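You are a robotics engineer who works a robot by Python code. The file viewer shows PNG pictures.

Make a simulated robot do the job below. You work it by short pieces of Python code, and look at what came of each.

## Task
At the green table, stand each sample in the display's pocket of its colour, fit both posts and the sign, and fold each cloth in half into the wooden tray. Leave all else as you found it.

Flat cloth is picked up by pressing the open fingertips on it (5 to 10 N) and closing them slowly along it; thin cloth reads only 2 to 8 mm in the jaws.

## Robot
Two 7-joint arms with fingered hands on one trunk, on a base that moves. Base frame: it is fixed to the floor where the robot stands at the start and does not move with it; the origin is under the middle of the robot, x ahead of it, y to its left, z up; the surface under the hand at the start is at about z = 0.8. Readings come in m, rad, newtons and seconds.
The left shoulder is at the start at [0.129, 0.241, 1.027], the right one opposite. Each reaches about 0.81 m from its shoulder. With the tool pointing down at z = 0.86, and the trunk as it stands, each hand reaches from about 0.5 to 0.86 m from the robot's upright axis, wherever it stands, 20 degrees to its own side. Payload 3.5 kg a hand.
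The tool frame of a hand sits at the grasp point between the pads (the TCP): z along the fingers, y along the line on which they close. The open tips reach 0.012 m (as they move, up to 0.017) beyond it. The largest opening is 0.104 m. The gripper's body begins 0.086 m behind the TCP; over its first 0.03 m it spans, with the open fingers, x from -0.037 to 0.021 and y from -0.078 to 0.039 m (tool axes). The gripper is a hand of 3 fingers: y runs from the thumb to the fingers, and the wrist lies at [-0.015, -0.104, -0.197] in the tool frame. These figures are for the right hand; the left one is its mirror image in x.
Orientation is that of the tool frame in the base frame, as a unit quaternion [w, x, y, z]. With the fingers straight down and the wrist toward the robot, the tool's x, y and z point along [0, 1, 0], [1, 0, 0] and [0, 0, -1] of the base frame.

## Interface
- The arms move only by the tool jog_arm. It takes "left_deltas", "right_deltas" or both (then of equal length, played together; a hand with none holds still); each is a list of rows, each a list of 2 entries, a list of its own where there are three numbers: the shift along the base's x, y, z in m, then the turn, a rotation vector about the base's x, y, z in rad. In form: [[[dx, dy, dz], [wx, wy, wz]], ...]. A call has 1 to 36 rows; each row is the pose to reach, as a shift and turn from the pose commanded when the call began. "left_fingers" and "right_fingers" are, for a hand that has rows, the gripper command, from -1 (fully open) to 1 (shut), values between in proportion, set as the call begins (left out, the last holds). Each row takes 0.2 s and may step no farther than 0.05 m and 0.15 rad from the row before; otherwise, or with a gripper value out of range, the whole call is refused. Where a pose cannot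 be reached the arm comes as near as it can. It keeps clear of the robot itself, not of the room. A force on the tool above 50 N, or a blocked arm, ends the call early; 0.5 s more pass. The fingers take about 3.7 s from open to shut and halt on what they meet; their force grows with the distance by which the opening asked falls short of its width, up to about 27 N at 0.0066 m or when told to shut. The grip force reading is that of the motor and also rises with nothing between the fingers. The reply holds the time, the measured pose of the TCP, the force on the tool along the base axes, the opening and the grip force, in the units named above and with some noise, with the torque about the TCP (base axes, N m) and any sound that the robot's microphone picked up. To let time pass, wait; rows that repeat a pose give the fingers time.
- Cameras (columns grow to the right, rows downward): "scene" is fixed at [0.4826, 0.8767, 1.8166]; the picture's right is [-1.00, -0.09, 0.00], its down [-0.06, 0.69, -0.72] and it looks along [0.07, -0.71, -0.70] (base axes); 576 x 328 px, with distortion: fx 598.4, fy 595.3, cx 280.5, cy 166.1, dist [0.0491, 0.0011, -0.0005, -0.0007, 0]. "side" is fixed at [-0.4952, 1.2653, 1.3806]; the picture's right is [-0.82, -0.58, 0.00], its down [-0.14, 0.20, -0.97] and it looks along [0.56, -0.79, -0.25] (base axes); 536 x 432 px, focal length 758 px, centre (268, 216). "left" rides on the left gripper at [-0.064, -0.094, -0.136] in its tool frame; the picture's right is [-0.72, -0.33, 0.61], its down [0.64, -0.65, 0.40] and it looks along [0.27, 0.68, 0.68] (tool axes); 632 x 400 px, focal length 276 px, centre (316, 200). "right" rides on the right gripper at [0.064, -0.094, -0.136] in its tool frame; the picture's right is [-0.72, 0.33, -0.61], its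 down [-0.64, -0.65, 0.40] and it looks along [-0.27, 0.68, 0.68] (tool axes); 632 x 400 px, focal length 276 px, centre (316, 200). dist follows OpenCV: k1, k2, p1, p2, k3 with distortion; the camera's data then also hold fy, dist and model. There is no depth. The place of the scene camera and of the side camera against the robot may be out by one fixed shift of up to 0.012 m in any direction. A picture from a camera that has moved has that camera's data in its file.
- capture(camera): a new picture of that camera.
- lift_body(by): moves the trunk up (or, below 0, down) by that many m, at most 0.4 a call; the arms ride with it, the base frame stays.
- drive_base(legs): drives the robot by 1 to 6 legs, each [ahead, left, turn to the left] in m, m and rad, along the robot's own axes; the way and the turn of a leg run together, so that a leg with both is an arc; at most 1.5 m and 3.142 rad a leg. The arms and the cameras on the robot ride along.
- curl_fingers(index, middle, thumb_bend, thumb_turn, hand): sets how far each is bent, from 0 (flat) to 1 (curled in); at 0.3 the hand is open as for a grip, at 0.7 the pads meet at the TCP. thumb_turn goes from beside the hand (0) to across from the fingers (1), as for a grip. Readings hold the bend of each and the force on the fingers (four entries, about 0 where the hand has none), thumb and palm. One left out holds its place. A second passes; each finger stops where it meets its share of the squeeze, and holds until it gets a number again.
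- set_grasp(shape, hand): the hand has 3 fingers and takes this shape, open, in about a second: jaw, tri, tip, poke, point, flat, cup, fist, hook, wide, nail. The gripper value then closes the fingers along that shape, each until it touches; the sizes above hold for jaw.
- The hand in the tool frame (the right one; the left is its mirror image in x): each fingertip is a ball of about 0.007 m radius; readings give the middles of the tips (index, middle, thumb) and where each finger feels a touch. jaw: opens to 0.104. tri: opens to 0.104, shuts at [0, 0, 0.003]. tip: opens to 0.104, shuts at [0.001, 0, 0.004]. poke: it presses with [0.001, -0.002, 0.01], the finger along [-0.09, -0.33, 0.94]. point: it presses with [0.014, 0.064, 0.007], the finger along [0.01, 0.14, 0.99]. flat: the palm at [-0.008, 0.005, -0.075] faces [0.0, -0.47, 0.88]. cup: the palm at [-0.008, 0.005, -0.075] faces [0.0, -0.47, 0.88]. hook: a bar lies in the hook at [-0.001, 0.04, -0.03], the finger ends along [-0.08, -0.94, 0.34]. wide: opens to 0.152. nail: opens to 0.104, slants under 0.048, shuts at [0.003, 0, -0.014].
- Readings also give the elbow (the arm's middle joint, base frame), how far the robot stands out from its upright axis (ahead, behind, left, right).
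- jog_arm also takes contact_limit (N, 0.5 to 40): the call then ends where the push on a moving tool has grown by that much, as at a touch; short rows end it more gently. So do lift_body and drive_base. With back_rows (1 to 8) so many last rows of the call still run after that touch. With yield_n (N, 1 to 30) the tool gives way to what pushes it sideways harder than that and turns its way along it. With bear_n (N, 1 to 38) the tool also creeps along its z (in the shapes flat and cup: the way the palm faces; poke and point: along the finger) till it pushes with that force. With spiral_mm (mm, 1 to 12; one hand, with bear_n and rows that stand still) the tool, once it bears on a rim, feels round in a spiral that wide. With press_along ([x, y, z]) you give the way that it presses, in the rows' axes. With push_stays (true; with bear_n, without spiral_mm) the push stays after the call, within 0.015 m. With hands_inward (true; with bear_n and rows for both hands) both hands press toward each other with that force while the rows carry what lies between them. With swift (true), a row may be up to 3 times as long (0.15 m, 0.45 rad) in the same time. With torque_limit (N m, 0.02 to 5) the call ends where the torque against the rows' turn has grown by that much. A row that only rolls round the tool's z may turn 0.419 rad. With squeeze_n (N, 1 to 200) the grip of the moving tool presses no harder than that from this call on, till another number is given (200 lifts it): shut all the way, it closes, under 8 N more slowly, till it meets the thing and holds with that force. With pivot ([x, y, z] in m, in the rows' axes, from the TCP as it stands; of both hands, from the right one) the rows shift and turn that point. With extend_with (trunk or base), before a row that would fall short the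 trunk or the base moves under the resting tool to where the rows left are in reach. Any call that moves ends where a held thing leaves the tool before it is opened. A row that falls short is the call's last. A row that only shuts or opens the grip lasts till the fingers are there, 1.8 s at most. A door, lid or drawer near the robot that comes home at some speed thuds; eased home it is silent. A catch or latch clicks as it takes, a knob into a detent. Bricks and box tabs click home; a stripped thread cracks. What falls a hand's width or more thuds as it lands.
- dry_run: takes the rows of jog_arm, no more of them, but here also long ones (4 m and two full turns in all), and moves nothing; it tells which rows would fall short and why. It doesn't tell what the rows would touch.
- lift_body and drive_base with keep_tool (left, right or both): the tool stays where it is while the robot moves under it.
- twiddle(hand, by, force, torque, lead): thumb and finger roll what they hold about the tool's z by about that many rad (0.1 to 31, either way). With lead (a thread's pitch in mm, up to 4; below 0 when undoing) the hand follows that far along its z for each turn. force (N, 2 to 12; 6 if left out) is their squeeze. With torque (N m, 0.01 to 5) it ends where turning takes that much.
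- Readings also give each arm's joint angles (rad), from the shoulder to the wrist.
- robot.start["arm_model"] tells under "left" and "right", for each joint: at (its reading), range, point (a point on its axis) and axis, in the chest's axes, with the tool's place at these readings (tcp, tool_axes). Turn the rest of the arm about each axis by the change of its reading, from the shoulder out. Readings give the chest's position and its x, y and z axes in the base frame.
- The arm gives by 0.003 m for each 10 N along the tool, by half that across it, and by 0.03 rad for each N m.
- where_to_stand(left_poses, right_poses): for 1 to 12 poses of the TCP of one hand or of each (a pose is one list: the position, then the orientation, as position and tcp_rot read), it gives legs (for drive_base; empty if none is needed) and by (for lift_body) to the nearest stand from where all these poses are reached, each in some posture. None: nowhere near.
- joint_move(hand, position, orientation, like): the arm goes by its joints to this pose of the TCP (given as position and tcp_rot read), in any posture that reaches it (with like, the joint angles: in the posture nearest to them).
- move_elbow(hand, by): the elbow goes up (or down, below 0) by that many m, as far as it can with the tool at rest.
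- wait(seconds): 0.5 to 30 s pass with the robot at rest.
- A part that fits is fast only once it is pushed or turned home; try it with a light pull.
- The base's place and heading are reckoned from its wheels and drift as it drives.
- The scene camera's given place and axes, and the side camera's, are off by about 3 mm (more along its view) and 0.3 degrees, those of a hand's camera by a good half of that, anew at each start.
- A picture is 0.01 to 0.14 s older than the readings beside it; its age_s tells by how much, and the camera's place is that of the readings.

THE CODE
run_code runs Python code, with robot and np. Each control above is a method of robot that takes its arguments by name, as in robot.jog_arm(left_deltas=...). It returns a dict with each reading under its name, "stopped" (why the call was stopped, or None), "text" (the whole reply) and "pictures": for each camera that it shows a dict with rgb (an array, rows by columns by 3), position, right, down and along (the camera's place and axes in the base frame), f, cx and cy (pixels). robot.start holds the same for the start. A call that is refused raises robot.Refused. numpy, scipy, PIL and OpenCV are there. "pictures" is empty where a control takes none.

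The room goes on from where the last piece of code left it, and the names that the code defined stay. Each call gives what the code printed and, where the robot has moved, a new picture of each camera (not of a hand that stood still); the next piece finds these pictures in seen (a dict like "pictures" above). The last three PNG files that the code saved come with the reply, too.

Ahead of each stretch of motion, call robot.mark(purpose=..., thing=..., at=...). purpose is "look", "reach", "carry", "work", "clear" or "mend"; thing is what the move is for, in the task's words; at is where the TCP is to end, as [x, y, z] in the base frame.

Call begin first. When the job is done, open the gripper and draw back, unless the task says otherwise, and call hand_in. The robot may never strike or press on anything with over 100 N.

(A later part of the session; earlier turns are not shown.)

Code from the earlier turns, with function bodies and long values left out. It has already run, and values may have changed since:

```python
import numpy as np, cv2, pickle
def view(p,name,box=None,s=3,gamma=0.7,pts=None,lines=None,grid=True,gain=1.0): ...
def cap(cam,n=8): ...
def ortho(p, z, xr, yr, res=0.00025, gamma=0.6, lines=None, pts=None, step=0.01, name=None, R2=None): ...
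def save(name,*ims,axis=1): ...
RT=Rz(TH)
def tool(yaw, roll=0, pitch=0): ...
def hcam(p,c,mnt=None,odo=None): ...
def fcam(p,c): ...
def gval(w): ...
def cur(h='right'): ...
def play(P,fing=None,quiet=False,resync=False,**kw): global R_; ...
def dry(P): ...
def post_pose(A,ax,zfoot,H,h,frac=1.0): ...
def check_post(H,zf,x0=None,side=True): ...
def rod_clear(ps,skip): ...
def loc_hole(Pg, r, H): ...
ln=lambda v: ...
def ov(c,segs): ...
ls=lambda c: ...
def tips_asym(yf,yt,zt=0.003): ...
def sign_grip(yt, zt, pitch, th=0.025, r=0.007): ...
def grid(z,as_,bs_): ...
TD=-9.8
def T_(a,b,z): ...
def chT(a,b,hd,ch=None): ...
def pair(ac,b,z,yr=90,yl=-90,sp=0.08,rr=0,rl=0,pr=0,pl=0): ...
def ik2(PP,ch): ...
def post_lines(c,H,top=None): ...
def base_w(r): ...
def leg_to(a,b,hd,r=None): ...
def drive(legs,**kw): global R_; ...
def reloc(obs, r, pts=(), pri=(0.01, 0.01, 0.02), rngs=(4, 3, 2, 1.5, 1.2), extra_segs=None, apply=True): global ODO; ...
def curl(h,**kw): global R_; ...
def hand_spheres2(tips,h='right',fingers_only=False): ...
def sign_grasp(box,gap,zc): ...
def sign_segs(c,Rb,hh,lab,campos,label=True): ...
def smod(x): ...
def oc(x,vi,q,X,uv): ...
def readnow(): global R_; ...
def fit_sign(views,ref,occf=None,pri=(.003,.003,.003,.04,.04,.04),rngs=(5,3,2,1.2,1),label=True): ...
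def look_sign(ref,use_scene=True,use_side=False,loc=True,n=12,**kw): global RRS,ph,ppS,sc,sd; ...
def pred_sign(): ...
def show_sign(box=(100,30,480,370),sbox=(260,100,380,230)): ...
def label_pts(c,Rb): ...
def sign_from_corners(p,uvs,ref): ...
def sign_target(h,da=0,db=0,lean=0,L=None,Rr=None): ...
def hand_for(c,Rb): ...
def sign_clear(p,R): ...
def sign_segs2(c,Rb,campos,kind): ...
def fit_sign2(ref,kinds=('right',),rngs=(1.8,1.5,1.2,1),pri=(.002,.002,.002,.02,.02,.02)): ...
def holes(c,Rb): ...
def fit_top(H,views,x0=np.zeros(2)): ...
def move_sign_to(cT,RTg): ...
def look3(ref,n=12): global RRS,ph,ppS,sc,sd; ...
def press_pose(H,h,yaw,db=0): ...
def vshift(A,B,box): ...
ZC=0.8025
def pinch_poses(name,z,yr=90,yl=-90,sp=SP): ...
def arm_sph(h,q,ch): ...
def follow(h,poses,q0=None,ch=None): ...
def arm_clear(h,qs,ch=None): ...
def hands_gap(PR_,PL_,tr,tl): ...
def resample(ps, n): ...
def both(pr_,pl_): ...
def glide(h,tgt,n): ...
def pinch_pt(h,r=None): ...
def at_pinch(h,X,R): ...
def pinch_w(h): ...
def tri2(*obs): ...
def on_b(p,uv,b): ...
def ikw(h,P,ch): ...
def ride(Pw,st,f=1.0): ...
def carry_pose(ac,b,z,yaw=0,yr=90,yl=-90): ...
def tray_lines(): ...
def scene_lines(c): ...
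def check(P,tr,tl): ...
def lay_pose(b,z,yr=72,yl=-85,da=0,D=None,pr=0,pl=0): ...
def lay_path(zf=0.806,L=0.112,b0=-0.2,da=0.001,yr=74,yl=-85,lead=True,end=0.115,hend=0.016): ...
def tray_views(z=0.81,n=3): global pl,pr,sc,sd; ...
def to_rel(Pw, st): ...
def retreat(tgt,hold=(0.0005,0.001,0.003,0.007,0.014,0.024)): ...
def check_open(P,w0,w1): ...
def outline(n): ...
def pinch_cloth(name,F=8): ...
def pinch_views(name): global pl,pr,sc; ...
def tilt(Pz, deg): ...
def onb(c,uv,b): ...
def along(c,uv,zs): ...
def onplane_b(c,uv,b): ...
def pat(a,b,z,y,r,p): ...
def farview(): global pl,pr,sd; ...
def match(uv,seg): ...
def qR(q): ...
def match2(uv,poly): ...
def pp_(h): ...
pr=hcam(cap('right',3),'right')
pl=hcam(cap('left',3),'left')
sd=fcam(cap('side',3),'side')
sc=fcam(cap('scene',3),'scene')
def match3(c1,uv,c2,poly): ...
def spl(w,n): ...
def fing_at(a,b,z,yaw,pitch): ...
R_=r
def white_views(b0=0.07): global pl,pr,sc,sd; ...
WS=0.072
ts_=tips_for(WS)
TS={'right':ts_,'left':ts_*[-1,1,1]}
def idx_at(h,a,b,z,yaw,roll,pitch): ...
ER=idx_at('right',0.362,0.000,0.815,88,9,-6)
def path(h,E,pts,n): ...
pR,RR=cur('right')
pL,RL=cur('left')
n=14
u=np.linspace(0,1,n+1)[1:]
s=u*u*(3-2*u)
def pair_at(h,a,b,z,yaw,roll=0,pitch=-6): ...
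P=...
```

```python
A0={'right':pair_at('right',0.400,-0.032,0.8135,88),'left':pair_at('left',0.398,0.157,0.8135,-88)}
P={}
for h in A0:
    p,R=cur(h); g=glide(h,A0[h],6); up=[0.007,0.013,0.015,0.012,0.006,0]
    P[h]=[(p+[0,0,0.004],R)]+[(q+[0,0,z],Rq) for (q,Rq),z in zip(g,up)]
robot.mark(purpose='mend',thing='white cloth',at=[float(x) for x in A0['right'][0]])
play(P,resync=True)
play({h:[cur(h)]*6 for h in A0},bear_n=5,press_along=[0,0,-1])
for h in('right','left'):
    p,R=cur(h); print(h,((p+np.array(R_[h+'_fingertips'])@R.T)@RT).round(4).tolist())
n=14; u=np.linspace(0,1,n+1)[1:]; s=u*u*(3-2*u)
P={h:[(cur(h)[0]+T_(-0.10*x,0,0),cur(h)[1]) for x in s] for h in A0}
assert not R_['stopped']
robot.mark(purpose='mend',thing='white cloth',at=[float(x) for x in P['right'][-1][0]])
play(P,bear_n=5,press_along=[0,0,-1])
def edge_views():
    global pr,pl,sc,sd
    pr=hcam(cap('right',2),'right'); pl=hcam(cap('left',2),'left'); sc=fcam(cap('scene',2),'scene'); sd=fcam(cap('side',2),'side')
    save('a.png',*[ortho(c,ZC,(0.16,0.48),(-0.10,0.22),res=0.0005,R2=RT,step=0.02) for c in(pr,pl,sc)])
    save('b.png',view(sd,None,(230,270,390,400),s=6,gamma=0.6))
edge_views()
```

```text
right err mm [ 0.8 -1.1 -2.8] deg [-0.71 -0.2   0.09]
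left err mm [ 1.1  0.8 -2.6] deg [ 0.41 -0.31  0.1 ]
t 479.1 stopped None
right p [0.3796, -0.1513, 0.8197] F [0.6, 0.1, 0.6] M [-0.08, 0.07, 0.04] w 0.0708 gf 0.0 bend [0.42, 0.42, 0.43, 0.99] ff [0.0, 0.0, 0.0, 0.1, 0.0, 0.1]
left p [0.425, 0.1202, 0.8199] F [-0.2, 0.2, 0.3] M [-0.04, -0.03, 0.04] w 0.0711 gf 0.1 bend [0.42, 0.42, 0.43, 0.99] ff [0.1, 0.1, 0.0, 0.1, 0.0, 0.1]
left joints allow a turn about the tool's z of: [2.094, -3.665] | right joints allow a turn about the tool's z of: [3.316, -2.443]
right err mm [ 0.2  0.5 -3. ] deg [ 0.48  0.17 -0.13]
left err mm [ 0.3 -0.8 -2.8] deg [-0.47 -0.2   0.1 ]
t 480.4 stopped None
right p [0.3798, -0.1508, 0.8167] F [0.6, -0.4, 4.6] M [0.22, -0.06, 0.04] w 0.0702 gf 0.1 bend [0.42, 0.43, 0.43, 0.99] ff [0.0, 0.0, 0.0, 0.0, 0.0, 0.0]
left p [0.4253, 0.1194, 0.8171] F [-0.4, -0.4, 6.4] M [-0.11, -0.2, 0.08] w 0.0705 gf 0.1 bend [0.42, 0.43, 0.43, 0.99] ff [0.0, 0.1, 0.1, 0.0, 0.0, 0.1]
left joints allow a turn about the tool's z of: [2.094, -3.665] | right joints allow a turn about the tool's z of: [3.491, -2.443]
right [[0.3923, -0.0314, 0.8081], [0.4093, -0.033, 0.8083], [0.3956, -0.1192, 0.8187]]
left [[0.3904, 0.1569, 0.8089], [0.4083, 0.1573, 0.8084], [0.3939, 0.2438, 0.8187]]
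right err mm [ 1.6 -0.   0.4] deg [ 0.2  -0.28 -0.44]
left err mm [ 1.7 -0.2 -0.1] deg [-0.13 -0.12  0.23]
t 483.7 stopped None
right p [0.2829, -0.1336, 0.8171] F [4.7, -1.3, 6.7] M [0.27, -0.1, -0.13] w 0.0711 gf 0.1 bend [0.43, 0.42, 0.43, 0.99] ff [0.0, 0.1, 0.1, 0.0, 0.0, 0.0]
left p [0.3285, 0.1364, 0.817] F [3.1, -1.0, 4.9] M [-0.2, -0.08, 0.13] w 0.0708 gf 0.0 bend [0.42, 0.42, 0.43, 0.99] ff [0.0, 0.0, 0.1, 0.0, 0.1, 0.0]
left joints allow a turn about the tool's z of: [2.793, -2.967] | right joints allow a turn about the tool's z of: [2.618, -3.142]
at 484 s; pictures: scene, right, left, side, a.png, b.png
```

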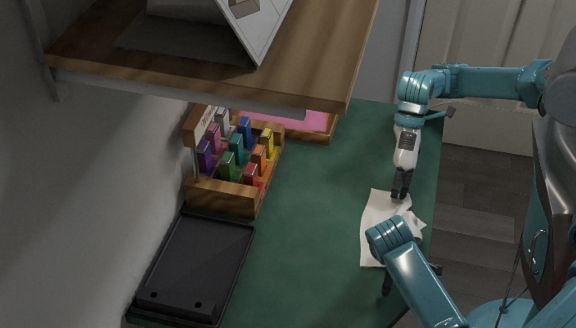

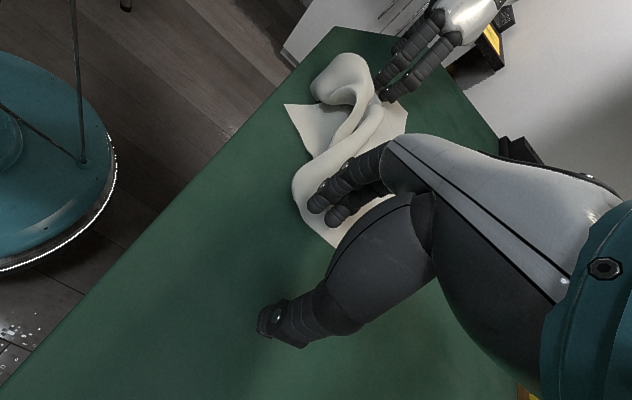

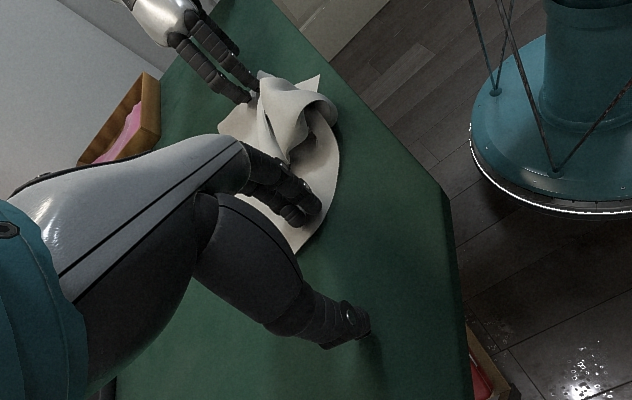

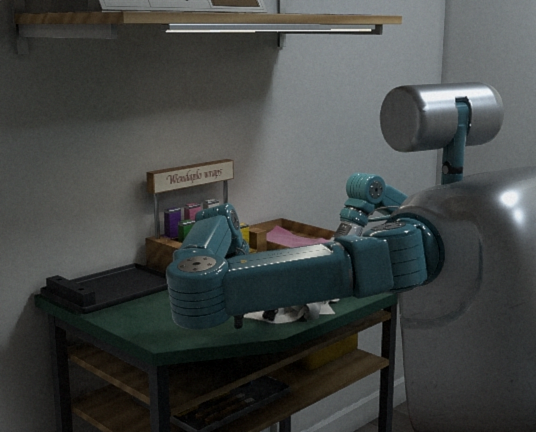

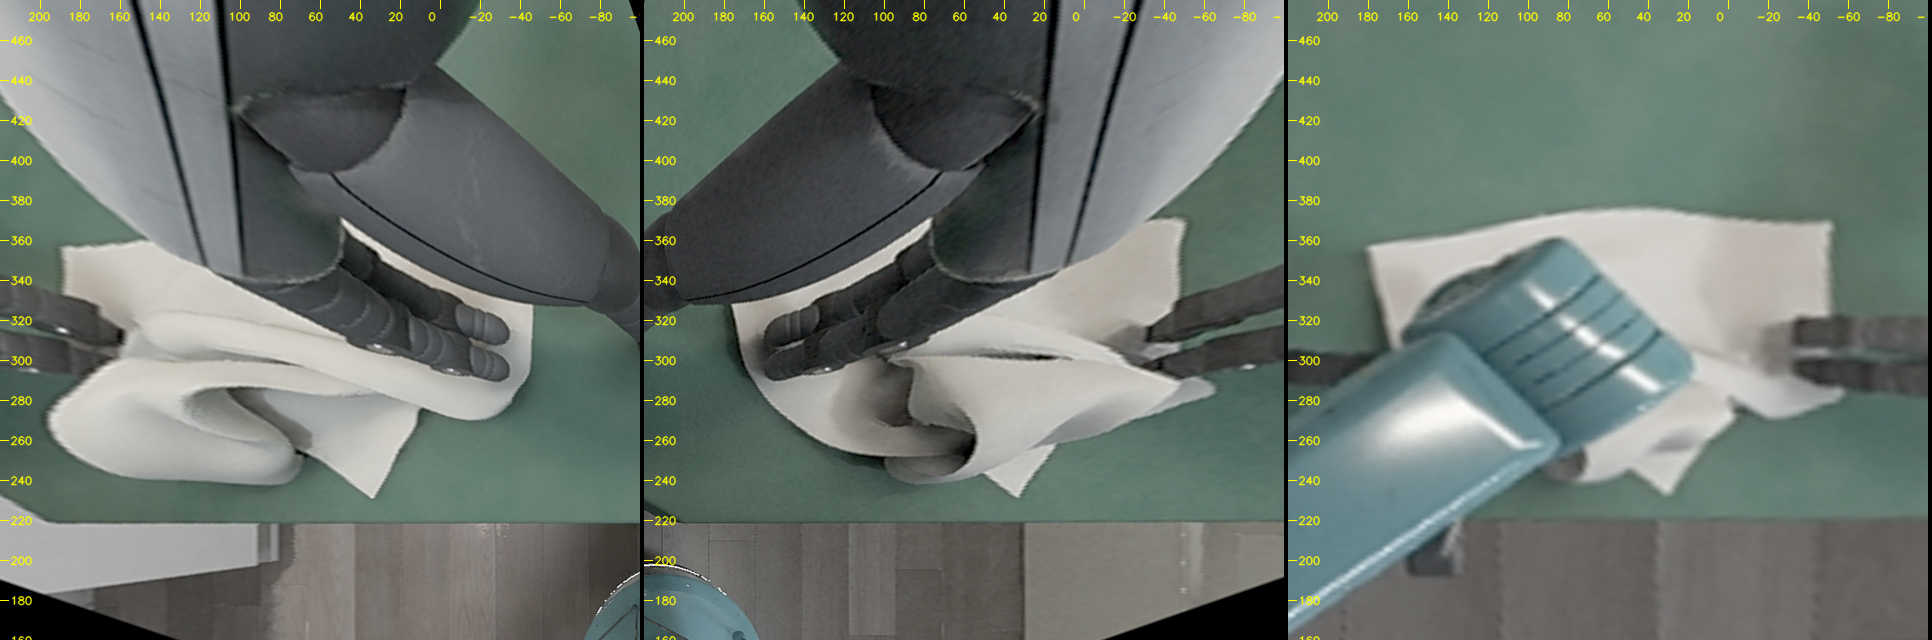

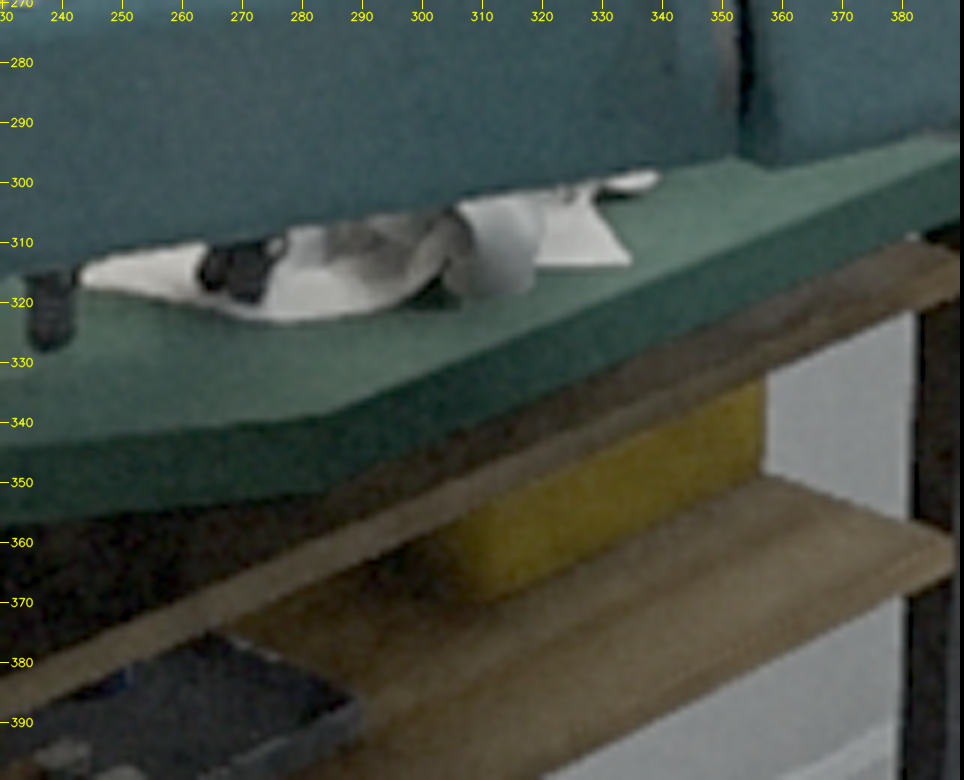

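```python
n=10; u=np.linspace(0,1,n+1)[1:]; s=u*u*(3-2*u)
P={h:[(cur(h)[0]+T_(-0.064*x,0,0),cur(h)[1]) for x in s] for h in A0}
print(dry(P))
robot.mark(purpose='mend',thing='white cloth',at=[float(x) for x in P['right'][-1][0]])
play(P,bear_n=5,press_along=[0,0,-1])
for h in('right','left'):
    p,R=cur(h); print(h,((p+np.array(R_[h+'_fingertips'])@R.T)@RT).round(4).tolist())
edge_views()
```

```text
every row is in reach
right err mm [ 0.  -0.3 -0.3] deg [-0.01 -0.11  0.01]
left err mm [ 0.5 -0.3 -0.2] deg [0. 0. 0.]
t 486.1 stopped None
right p [0.2199, -0.1229, 0.8168] F [5.6, -0.2, 6.2] M [0.26, -0.07, -0.12] w 0.0708 gf 0.0 bend [0.43, 0.42, 0.43, 0.99] ff [0.0, 0.0, 0.1, 0.0, 0.0, 0.1]
left p [0.266, 0.1471, 0.8168] F [3.4, -0.7, 6.1] M [-0.26, -0.15, 0.18] w 0.0702 gf 0.1 bend [0.43, 0.43, 0.43, 0.99] ff [0.0, 0.0, 0.1, 0.0, 0.0, 0.1]
left joints allow a turn about the tool's z of: [3.142, -0.524] | right joints allow a turn about the tool's z of: [0.175, -3.491]
right [[0.2303, -0.0314, 0.8083], [0.2483, -0.0315, 0.8082], [0.233, -0.1193, 0.8186]]
left [[0.2289, 0.1567, 0.8086], [0.2471, 0.1574, 0.8086], [0.232, 0.2436, 0.8183]]
at 486 s; pictures: scene, right, left, side, a.png, b.png
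```

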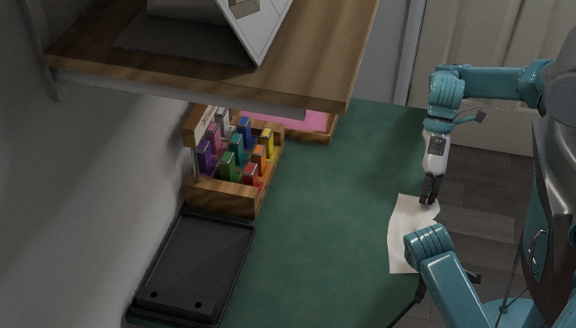

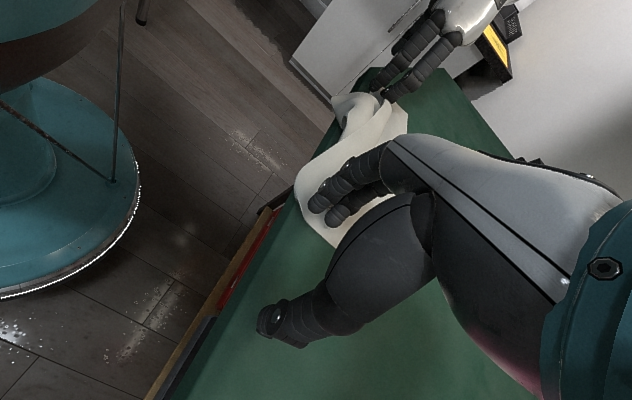

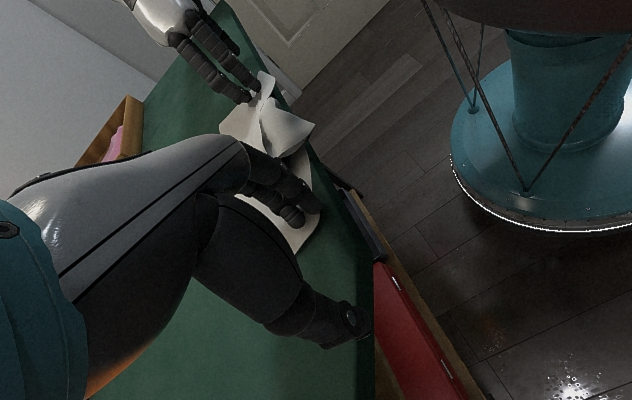

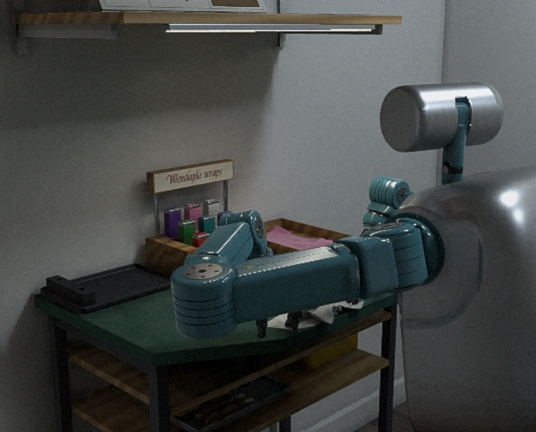

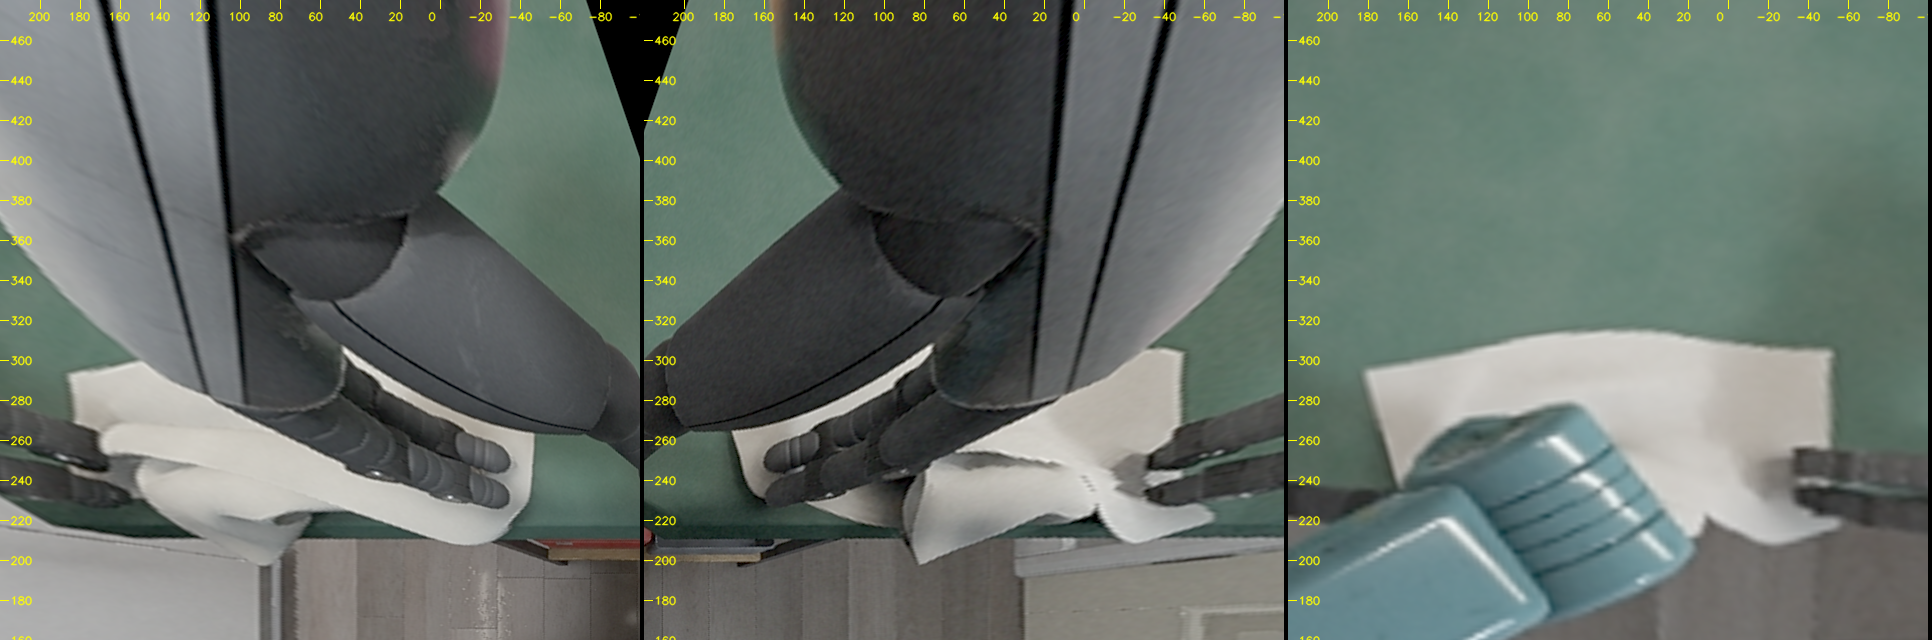

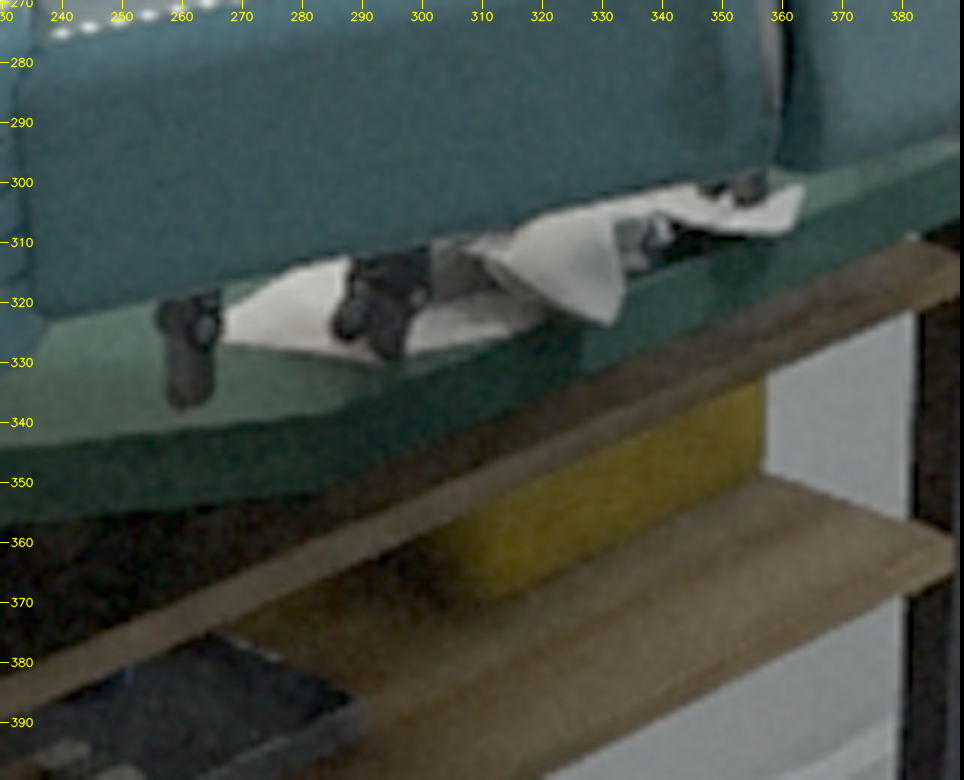

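```python
n=18; u=np.linspace(0,1,n+1)[1:]; s=u*u*(3-2*u)
P={h:[(cur(h)[0]+T_(0.192*x,0.0,0),cur(h)[1]) for x in s] for h in A0}
print(dry(P))
robot.mark(purpose='mend',thing='white cloth',at=[float(x) for x in P['right'][-1][0]])
play(P,bear_n=5,press_along=[0,0,-1])
for h in('right','left'):
    p,R=cur(h); print(h,((p+np.array(R_[h+'_fingertips'])@R.T)@RT).round(4).tolist())
white_views(0.06)
save('b.png',view(pl,None,(200,0,420,260),s=3.6,gamma=0.8),view(pr,None,(220,10,440,260),s=3.7,gamma=0.9))
```

```text
every row is in reach
right err mm [-4.1  1.2  0.4] deg [-0.08  0.4   0.78]
left err mm [-3.4  1.   0.3] deg [ 0.16  0.48 -0.55]
t 490.3 stopped None
right p [0.4049, -0.1548, 0.8172] F [-3.5, 0.3, 4.3] M [0.27, -0.12, 0.13] w 0.0708 gf 0.0 bend [0.42, 0.42, 0.43, 0.99] ff [0.1, 0.1, 0.0, 0.0, 0.0, 0.1]
left p [0.4517, 0.115, 0.8171] F [-3.0, 0.3, 3.7] M [-0.13, -0.05, -0.06] w 0.0705 gf 0.1 bend [0.42, 0.42, 0.43, 0.99] ff [0.0, 0.0, 0.0, 0.0, 0.1, 0.1]
left joints allow a turn about the tool's z of: [1.222, -4.014] | right joints allow a turn about the tool's z of: [3.491, -2.269]
right [[0.4174, -0.031, 0.8087], [0.4348, -0.0326, 0.8085], [0.4213, -0.1188, 0.8192]]
left [[0.4168, 0.1572, 0.8089], [0.4344, 0.157, 0.8082], [0.4209, 0.244, 0.8186]]
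at 490 s; pictures: scene, right, left, side, a.png, b.png
```

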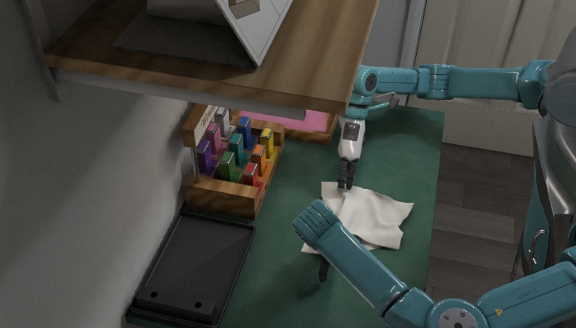

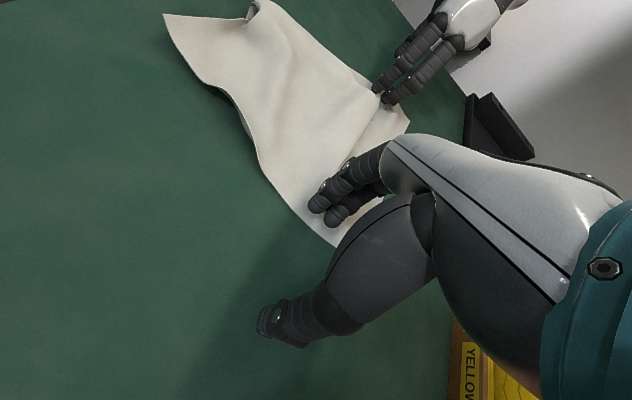

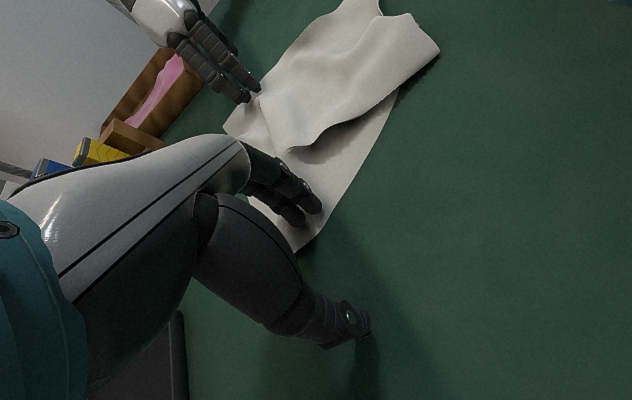

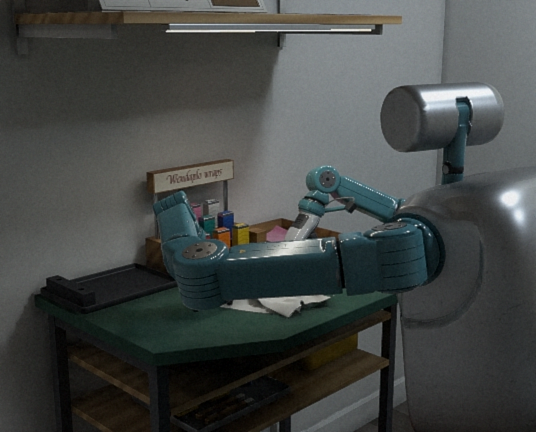

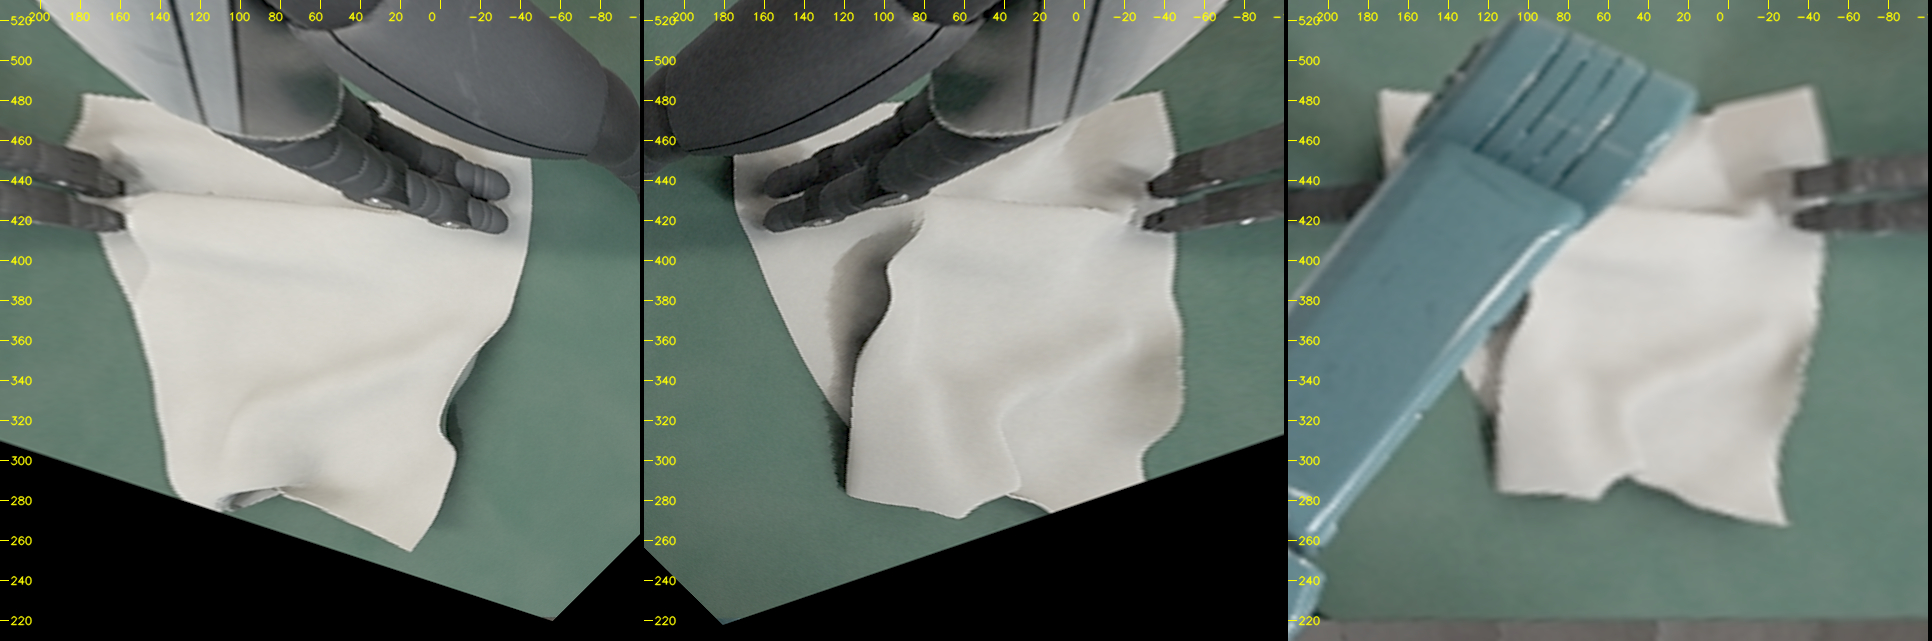

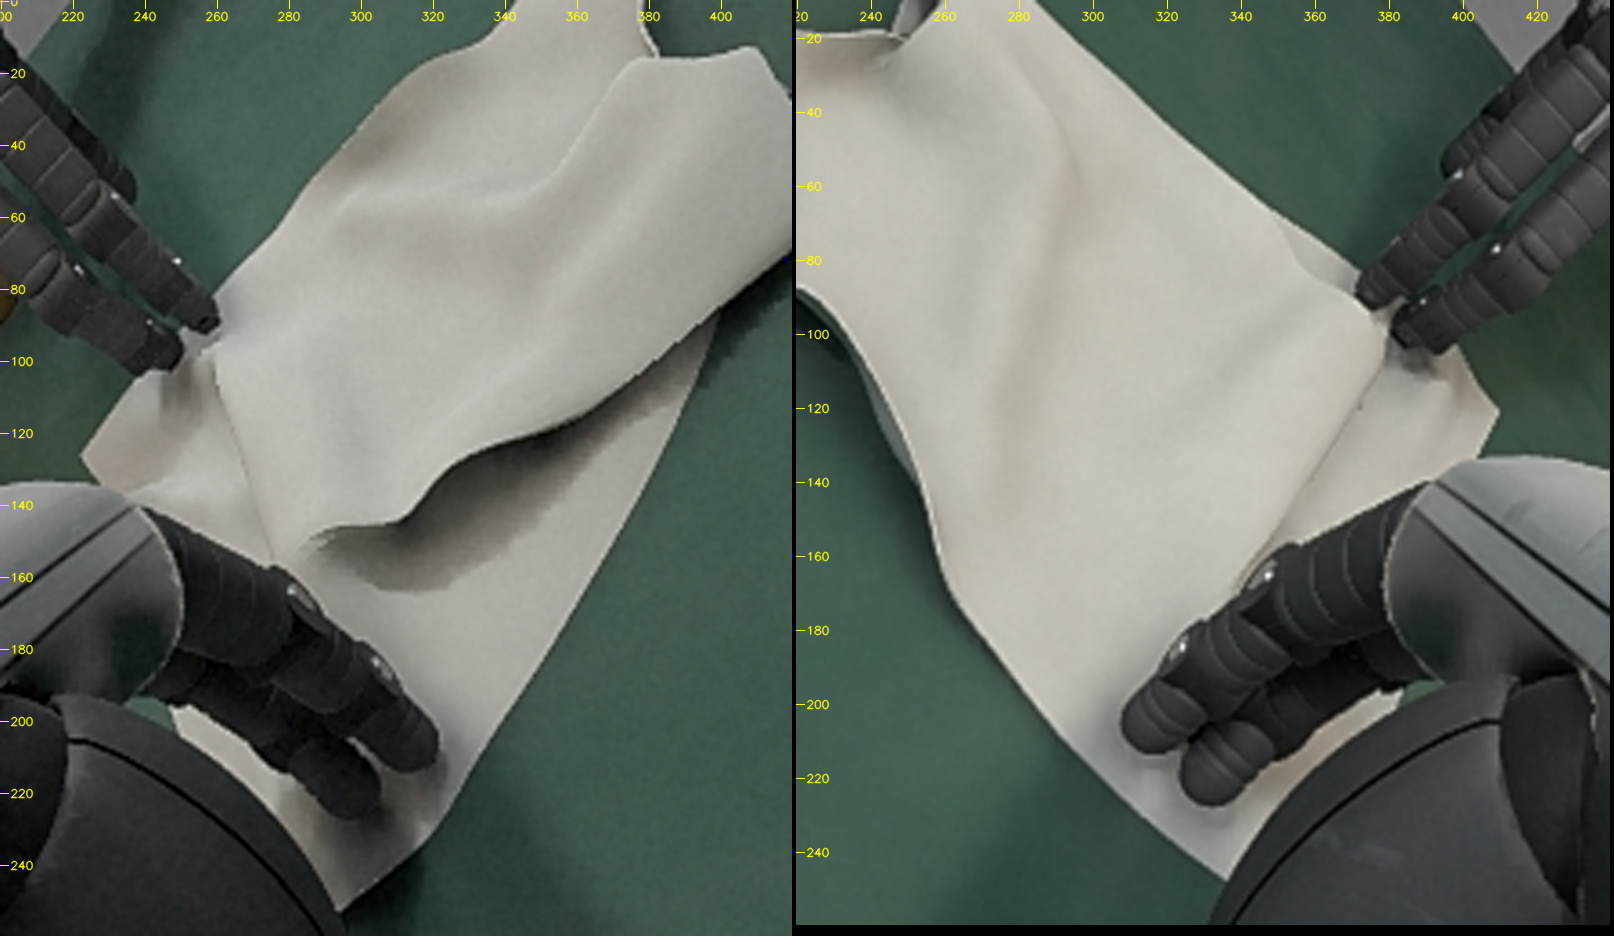

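```python
X,e=tri2((pr,(163,14)),(sc,(414,203))); print('near -b corner',(X@RT).round(4),e)
X,e=tri2((pr,(163,14)),(sd,(331,297))); print('near -b corner',(X@RT).round(4),e)
B0={'right':pair_at('right',0.456,-0.020,0.8135,88,0,-6),'left':pair_at('left',0.290,0.008,0.8135,-88,0,-18)}
eR=B0['right'][0]@RT; eL=B0['left'][0]@RT; r0=cur('right')[0]@RT; l0=cur('left')[0]@RT
P={'right':path('right',B0['right'],[r0+[0,0,0.012],r0+[0.010,0.003,0.022],eR+[-0.006,-0.002,0.02],eR+[0,0,0.010]],14),
   'left':path('left',B0['left'],[l0+[-0.008,0,0.03],[0.355,0.17,0.875],[0.30,0.095,0.875],eL+[0,0.002,0.028]],14)}
B1={'right':pair_at('right',0.441,-0.160,0.809,88,0,-6),'left':pair_at('left',0.260,-0.158,0.809,-88,0,-18)}
Q={h:P[h]+[(B0[h][0]+(B1[h][0]-B0[h][0])*x,B0[h][1]) for x in np.linspace(0,1,13)[1:]] for h in P}
check(Q,ts_,ts_)
print([round(float(hands_gap(a,b,ts_,ts_*[-1,1,1])),3) for a,b in zip(Q['right'],Q['left'])])
for h in B0: print(h,((B0[h][0]+TS[h]@B0[h][1].T)@RT).round(4).tolist())
```

```text
near -b corner [ 0.2677 -0.007   0.8237] [array([-0.9, -0.9]), array([-0.3,  0.1])]
near -b corner [ 0.2674 -0.002   0.8201] [array([3.2, 1. ]), array([0.8, 0.2])]
26 right ((36.4, 'trayF', 'middle1'), 25) left ((160.2, 'blockL', 'middle0'), 0) gap 0.113
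right 0.0001 [ 1.33  0.78 -0.72  1.57  1.57 -1.61 -0.8 ] (55, 'table', 0)
left 0.0001 [ 1.85 -0.13 -1.48  1.58  1.52 -1.34  0.07] (130, 'table', 0)
every row is in reach
[0.139, 0.139, 0.138, 0.135, 0.132, 0.125, 0.116, 0.113, 0.116, 0.117, 0.118, 0.117, 0.116, 0.116, 0.117, 0.118, 0.118, 0.119, 0.12, 0.121, 0.123, 0.124, 0.125, 0.126, 0.127, 0.128]
right [[0.4475, -0.0197, 0.814], [0.4645, -0.0203, 0.813], [0.4505, -0.1058, 0.823]]
left [[0.2815, 0.0075, 0.814], [0.2985, 0.0085, 0.813], [0.2846, 0.09, 0.8407]]
at 490 s; pictures: scene, side
```

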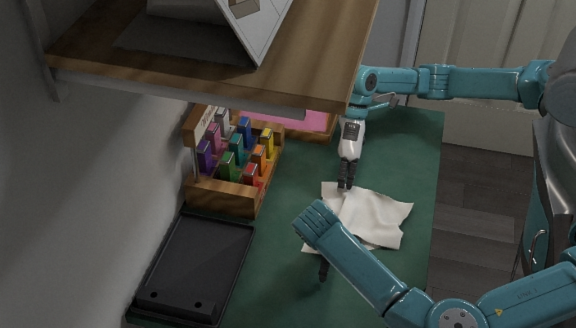

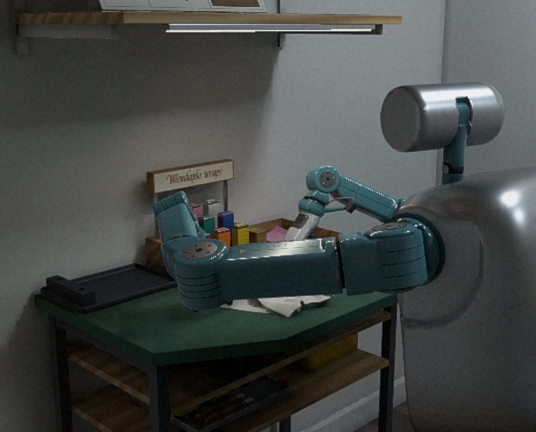

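```python
robot.mark(purpose='mend',thing='white cloth',at=[float(x) for x in B0['left'][0]])
play(P,resync=True)
play({h:[cur(h)]*6 for h in B0},bear_n=5,press_along=[0,0,-1])
for h in('right','left'):
    p,R=cur(h); print(h,((p+np.array(R_[h+'_fingertips'])@R.T)@RT).round(4).tolist())
white_views(0.05)
```

```text
right err mm [ 2.  -1.2 -3. ] deg [-0.55  0.24 -0.04]
left err mm [ 1.1  0.5 -2.7] deg [ 0.33 -0.2   0.23]
t 493.6 stopped None
right p [0.438, -0.1492, 0.8195] F [0.6, -0.3, -0.4] M [0.05, 0.06, 0.06] w 0.0708 gf 0.0 bend [0.42, 0.42, 0.43, 0.99] ff [0.1, 0.0, 0.1, 0.0, 0.0, 0.1]
left p [0.2926, -0.011, 0.8284] F [-0.4, 0.4, -0.4] M [-0.1, -0.08, 0.03] w 0.0705 gf 0.2 bend [0.43, 0.42, 0.43, 0.99] ff [0.1, 0.0, 0.0, 0.0, 0.0, 0.0]
left joints allow a turn about the tool's z of: [2.793, -3.142] | right joints allow a turn about the tool's z of: [3.491, -1.047]
right err mm [-0.1  0.5 -2.8] deg [ 0.42 -0.38  0.13]
left err mm [ 0.2 -1.3 -2.7] deg [-0.82 -0.08  0.09]
t 495.3 stopped None
right p [0.4379, -0.1487, 0.8167] F [0.2, 0.1, 5.5] M [0.23, -0.02, 0.06] w 0.0705 gf 0.0 bend [0.42, 0.43, 0.43, 0.99] ff [0.1, 0.0, 0.0, 0.1, 0.0, 0.0]
left p [0.2928, -0.0123, 0.8257] F [0.0, 0.7, 5.2] M [-0.27, -0.02, 0.06] w 0.0717 gf 0.1 bend [0.43, 0.42, 0.43, 0.99] ff [0.0, 0.1, 0.1, 0.0, 0.1, 0.0]
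left joints allow a turn about the tool's z of: [2.793, -2.967] | right joints allow a turn about the tool's z of: [3.665, -1.047]
right [[0.449, -0.0193, 0.8082], [0.4664, -0.021, 0.808], [0.4526, -0.1071, 0.8186]]
left [[0.283, 0.008, 0.809], [0.3004, 0.0071, 0.8091], [0.2859, 0.09, 0.8361]]
at 495 s; pictures: scene, right, left, side, a.png, b.png
```

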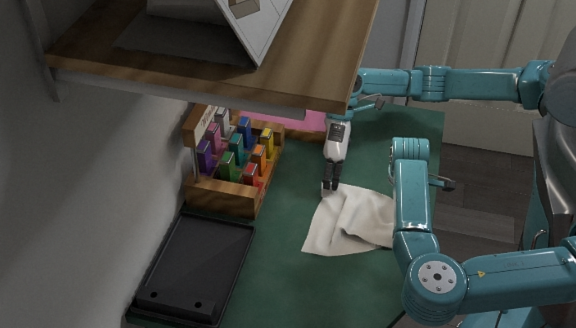

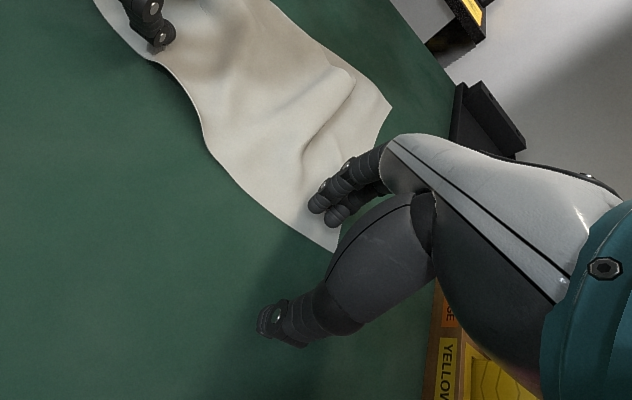

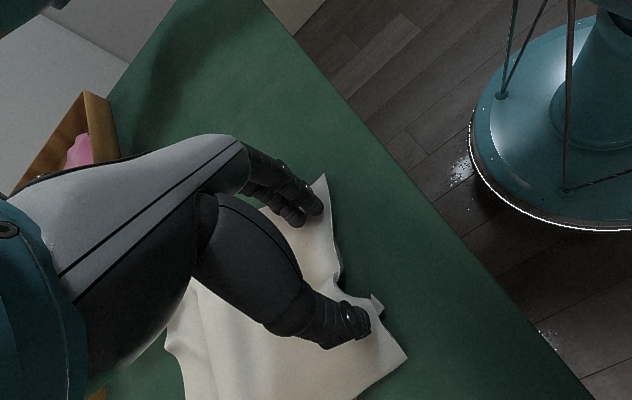

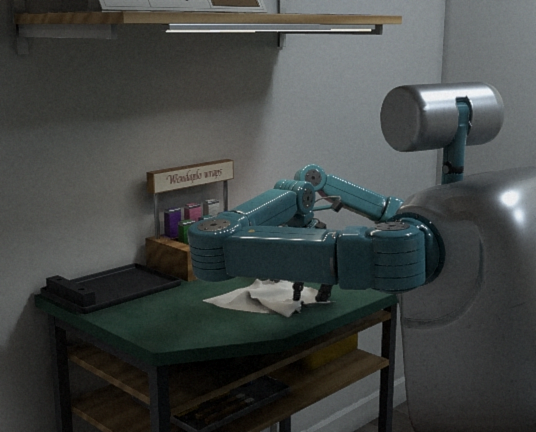

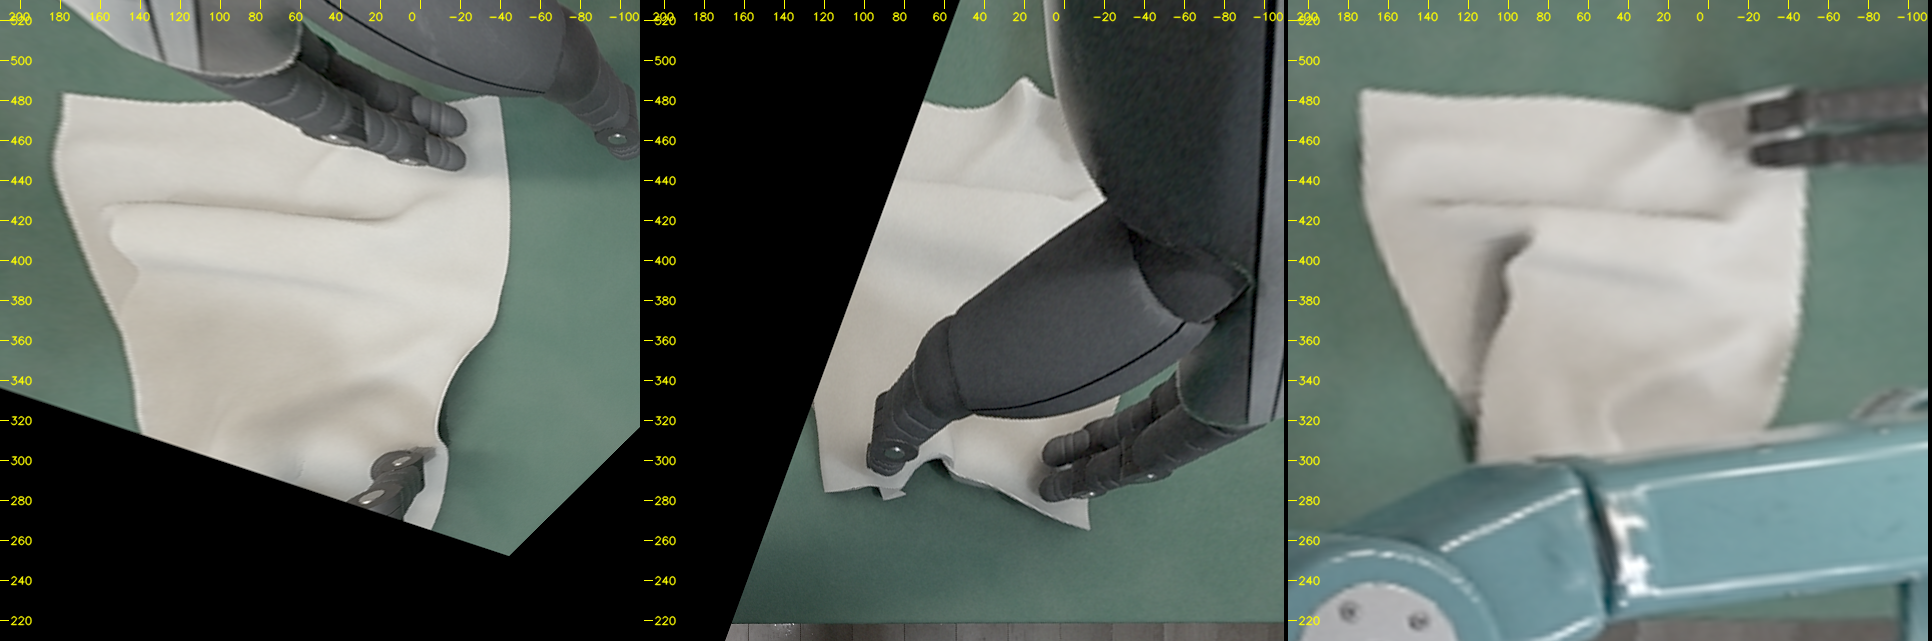

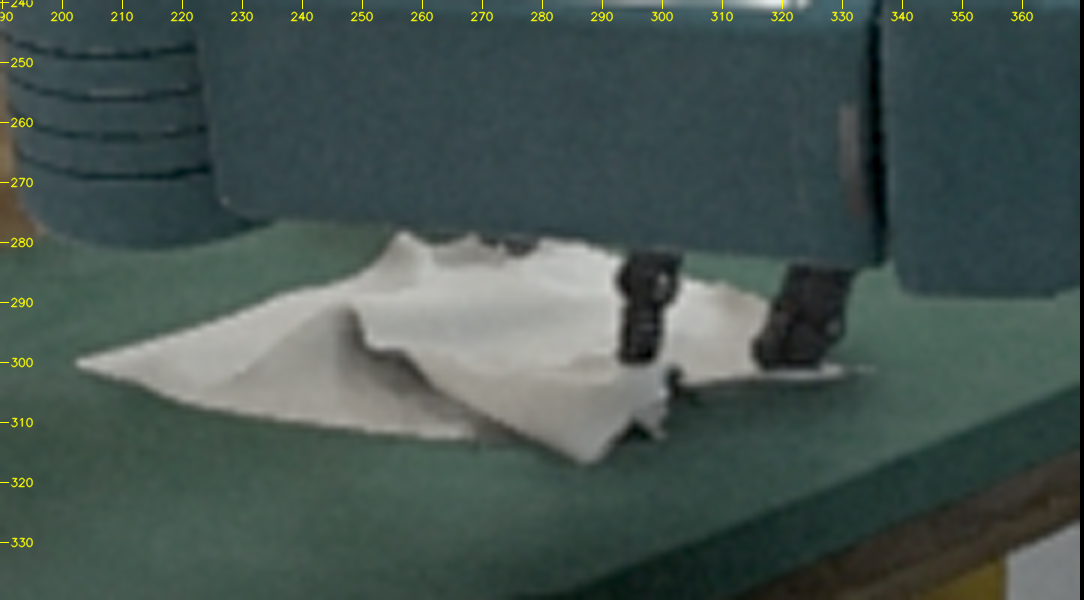

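```python
n=18; u=np.linspace(0,1,n+1)[1:]; s=u*u*(3-2*u)
P={'right':[(cur('right')[0]+T_(-0.014*x,-0.138*x,0),cur('right')[1]) for x in s],'left':[(cur('left')[0]+T_(-0.034*x,-0.168*x,0),cur('left')[1]) for x in s]}
print(dry(P))
robot.mark(purpose='mend',thing='white cloth',at=[float(x) for x in P['right'][-1][0]])
play(P,bear_n=5,press_along=[0,0,-1])
for h in('right','left'):
    p,R=cur(h); print(h,((p+np.array(R_[h+'_fingertips'])@R.T)@RT).round(4).tolist())
white_views(-0.05)
```

```text
every row is in reach
right err mm [0.5 1.7 0.2] deg [ 0.11 -0.01 -0.  ]
left err mm [0.6 1.9 0.3] deg [ 0.82  0.08 -0.09]
t 499.4 stopped None
right p [0.4008, -0.2805, 0.8169] F [0.8, 3.2, 5.1] M [0.2, -0.08, 0.04] w 0.0708 gf 0.2 bend [0.42, 0.42, 0.43, 0.99] ff [0.1, 0.0, 0.0, 0.0, 0.0, 0.0]
left p [0.231, -0.17, 0.826] F [1.2, 4.0, 4.7] M [-0.27, 0.0, 0.04] w 0.0705 gf 0.2 bend [0.43, 0.43, 0.43, 0.99] ff [0.0, 0.0, 0.0, 0.0, 0.0, 0.0]
left joints allow a turn about the tool's z of: [0.873, -1.396] | right joints allow a turn about the tool's z of: [3.84, -2.269]
right [[0.4352, -0.1555, 0.8085], [0.4526, -0.1572, 0.8083], [0.4387, -0.2434, 0.8188]]
left [[0.2492, -0.1578, 0.8088], [0.2665, -0.1587, 0.8088], [0.2523, -0.0761, 0.837]]
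at 499 s; pictures: scene, right, left, side, a.png, b.png
```

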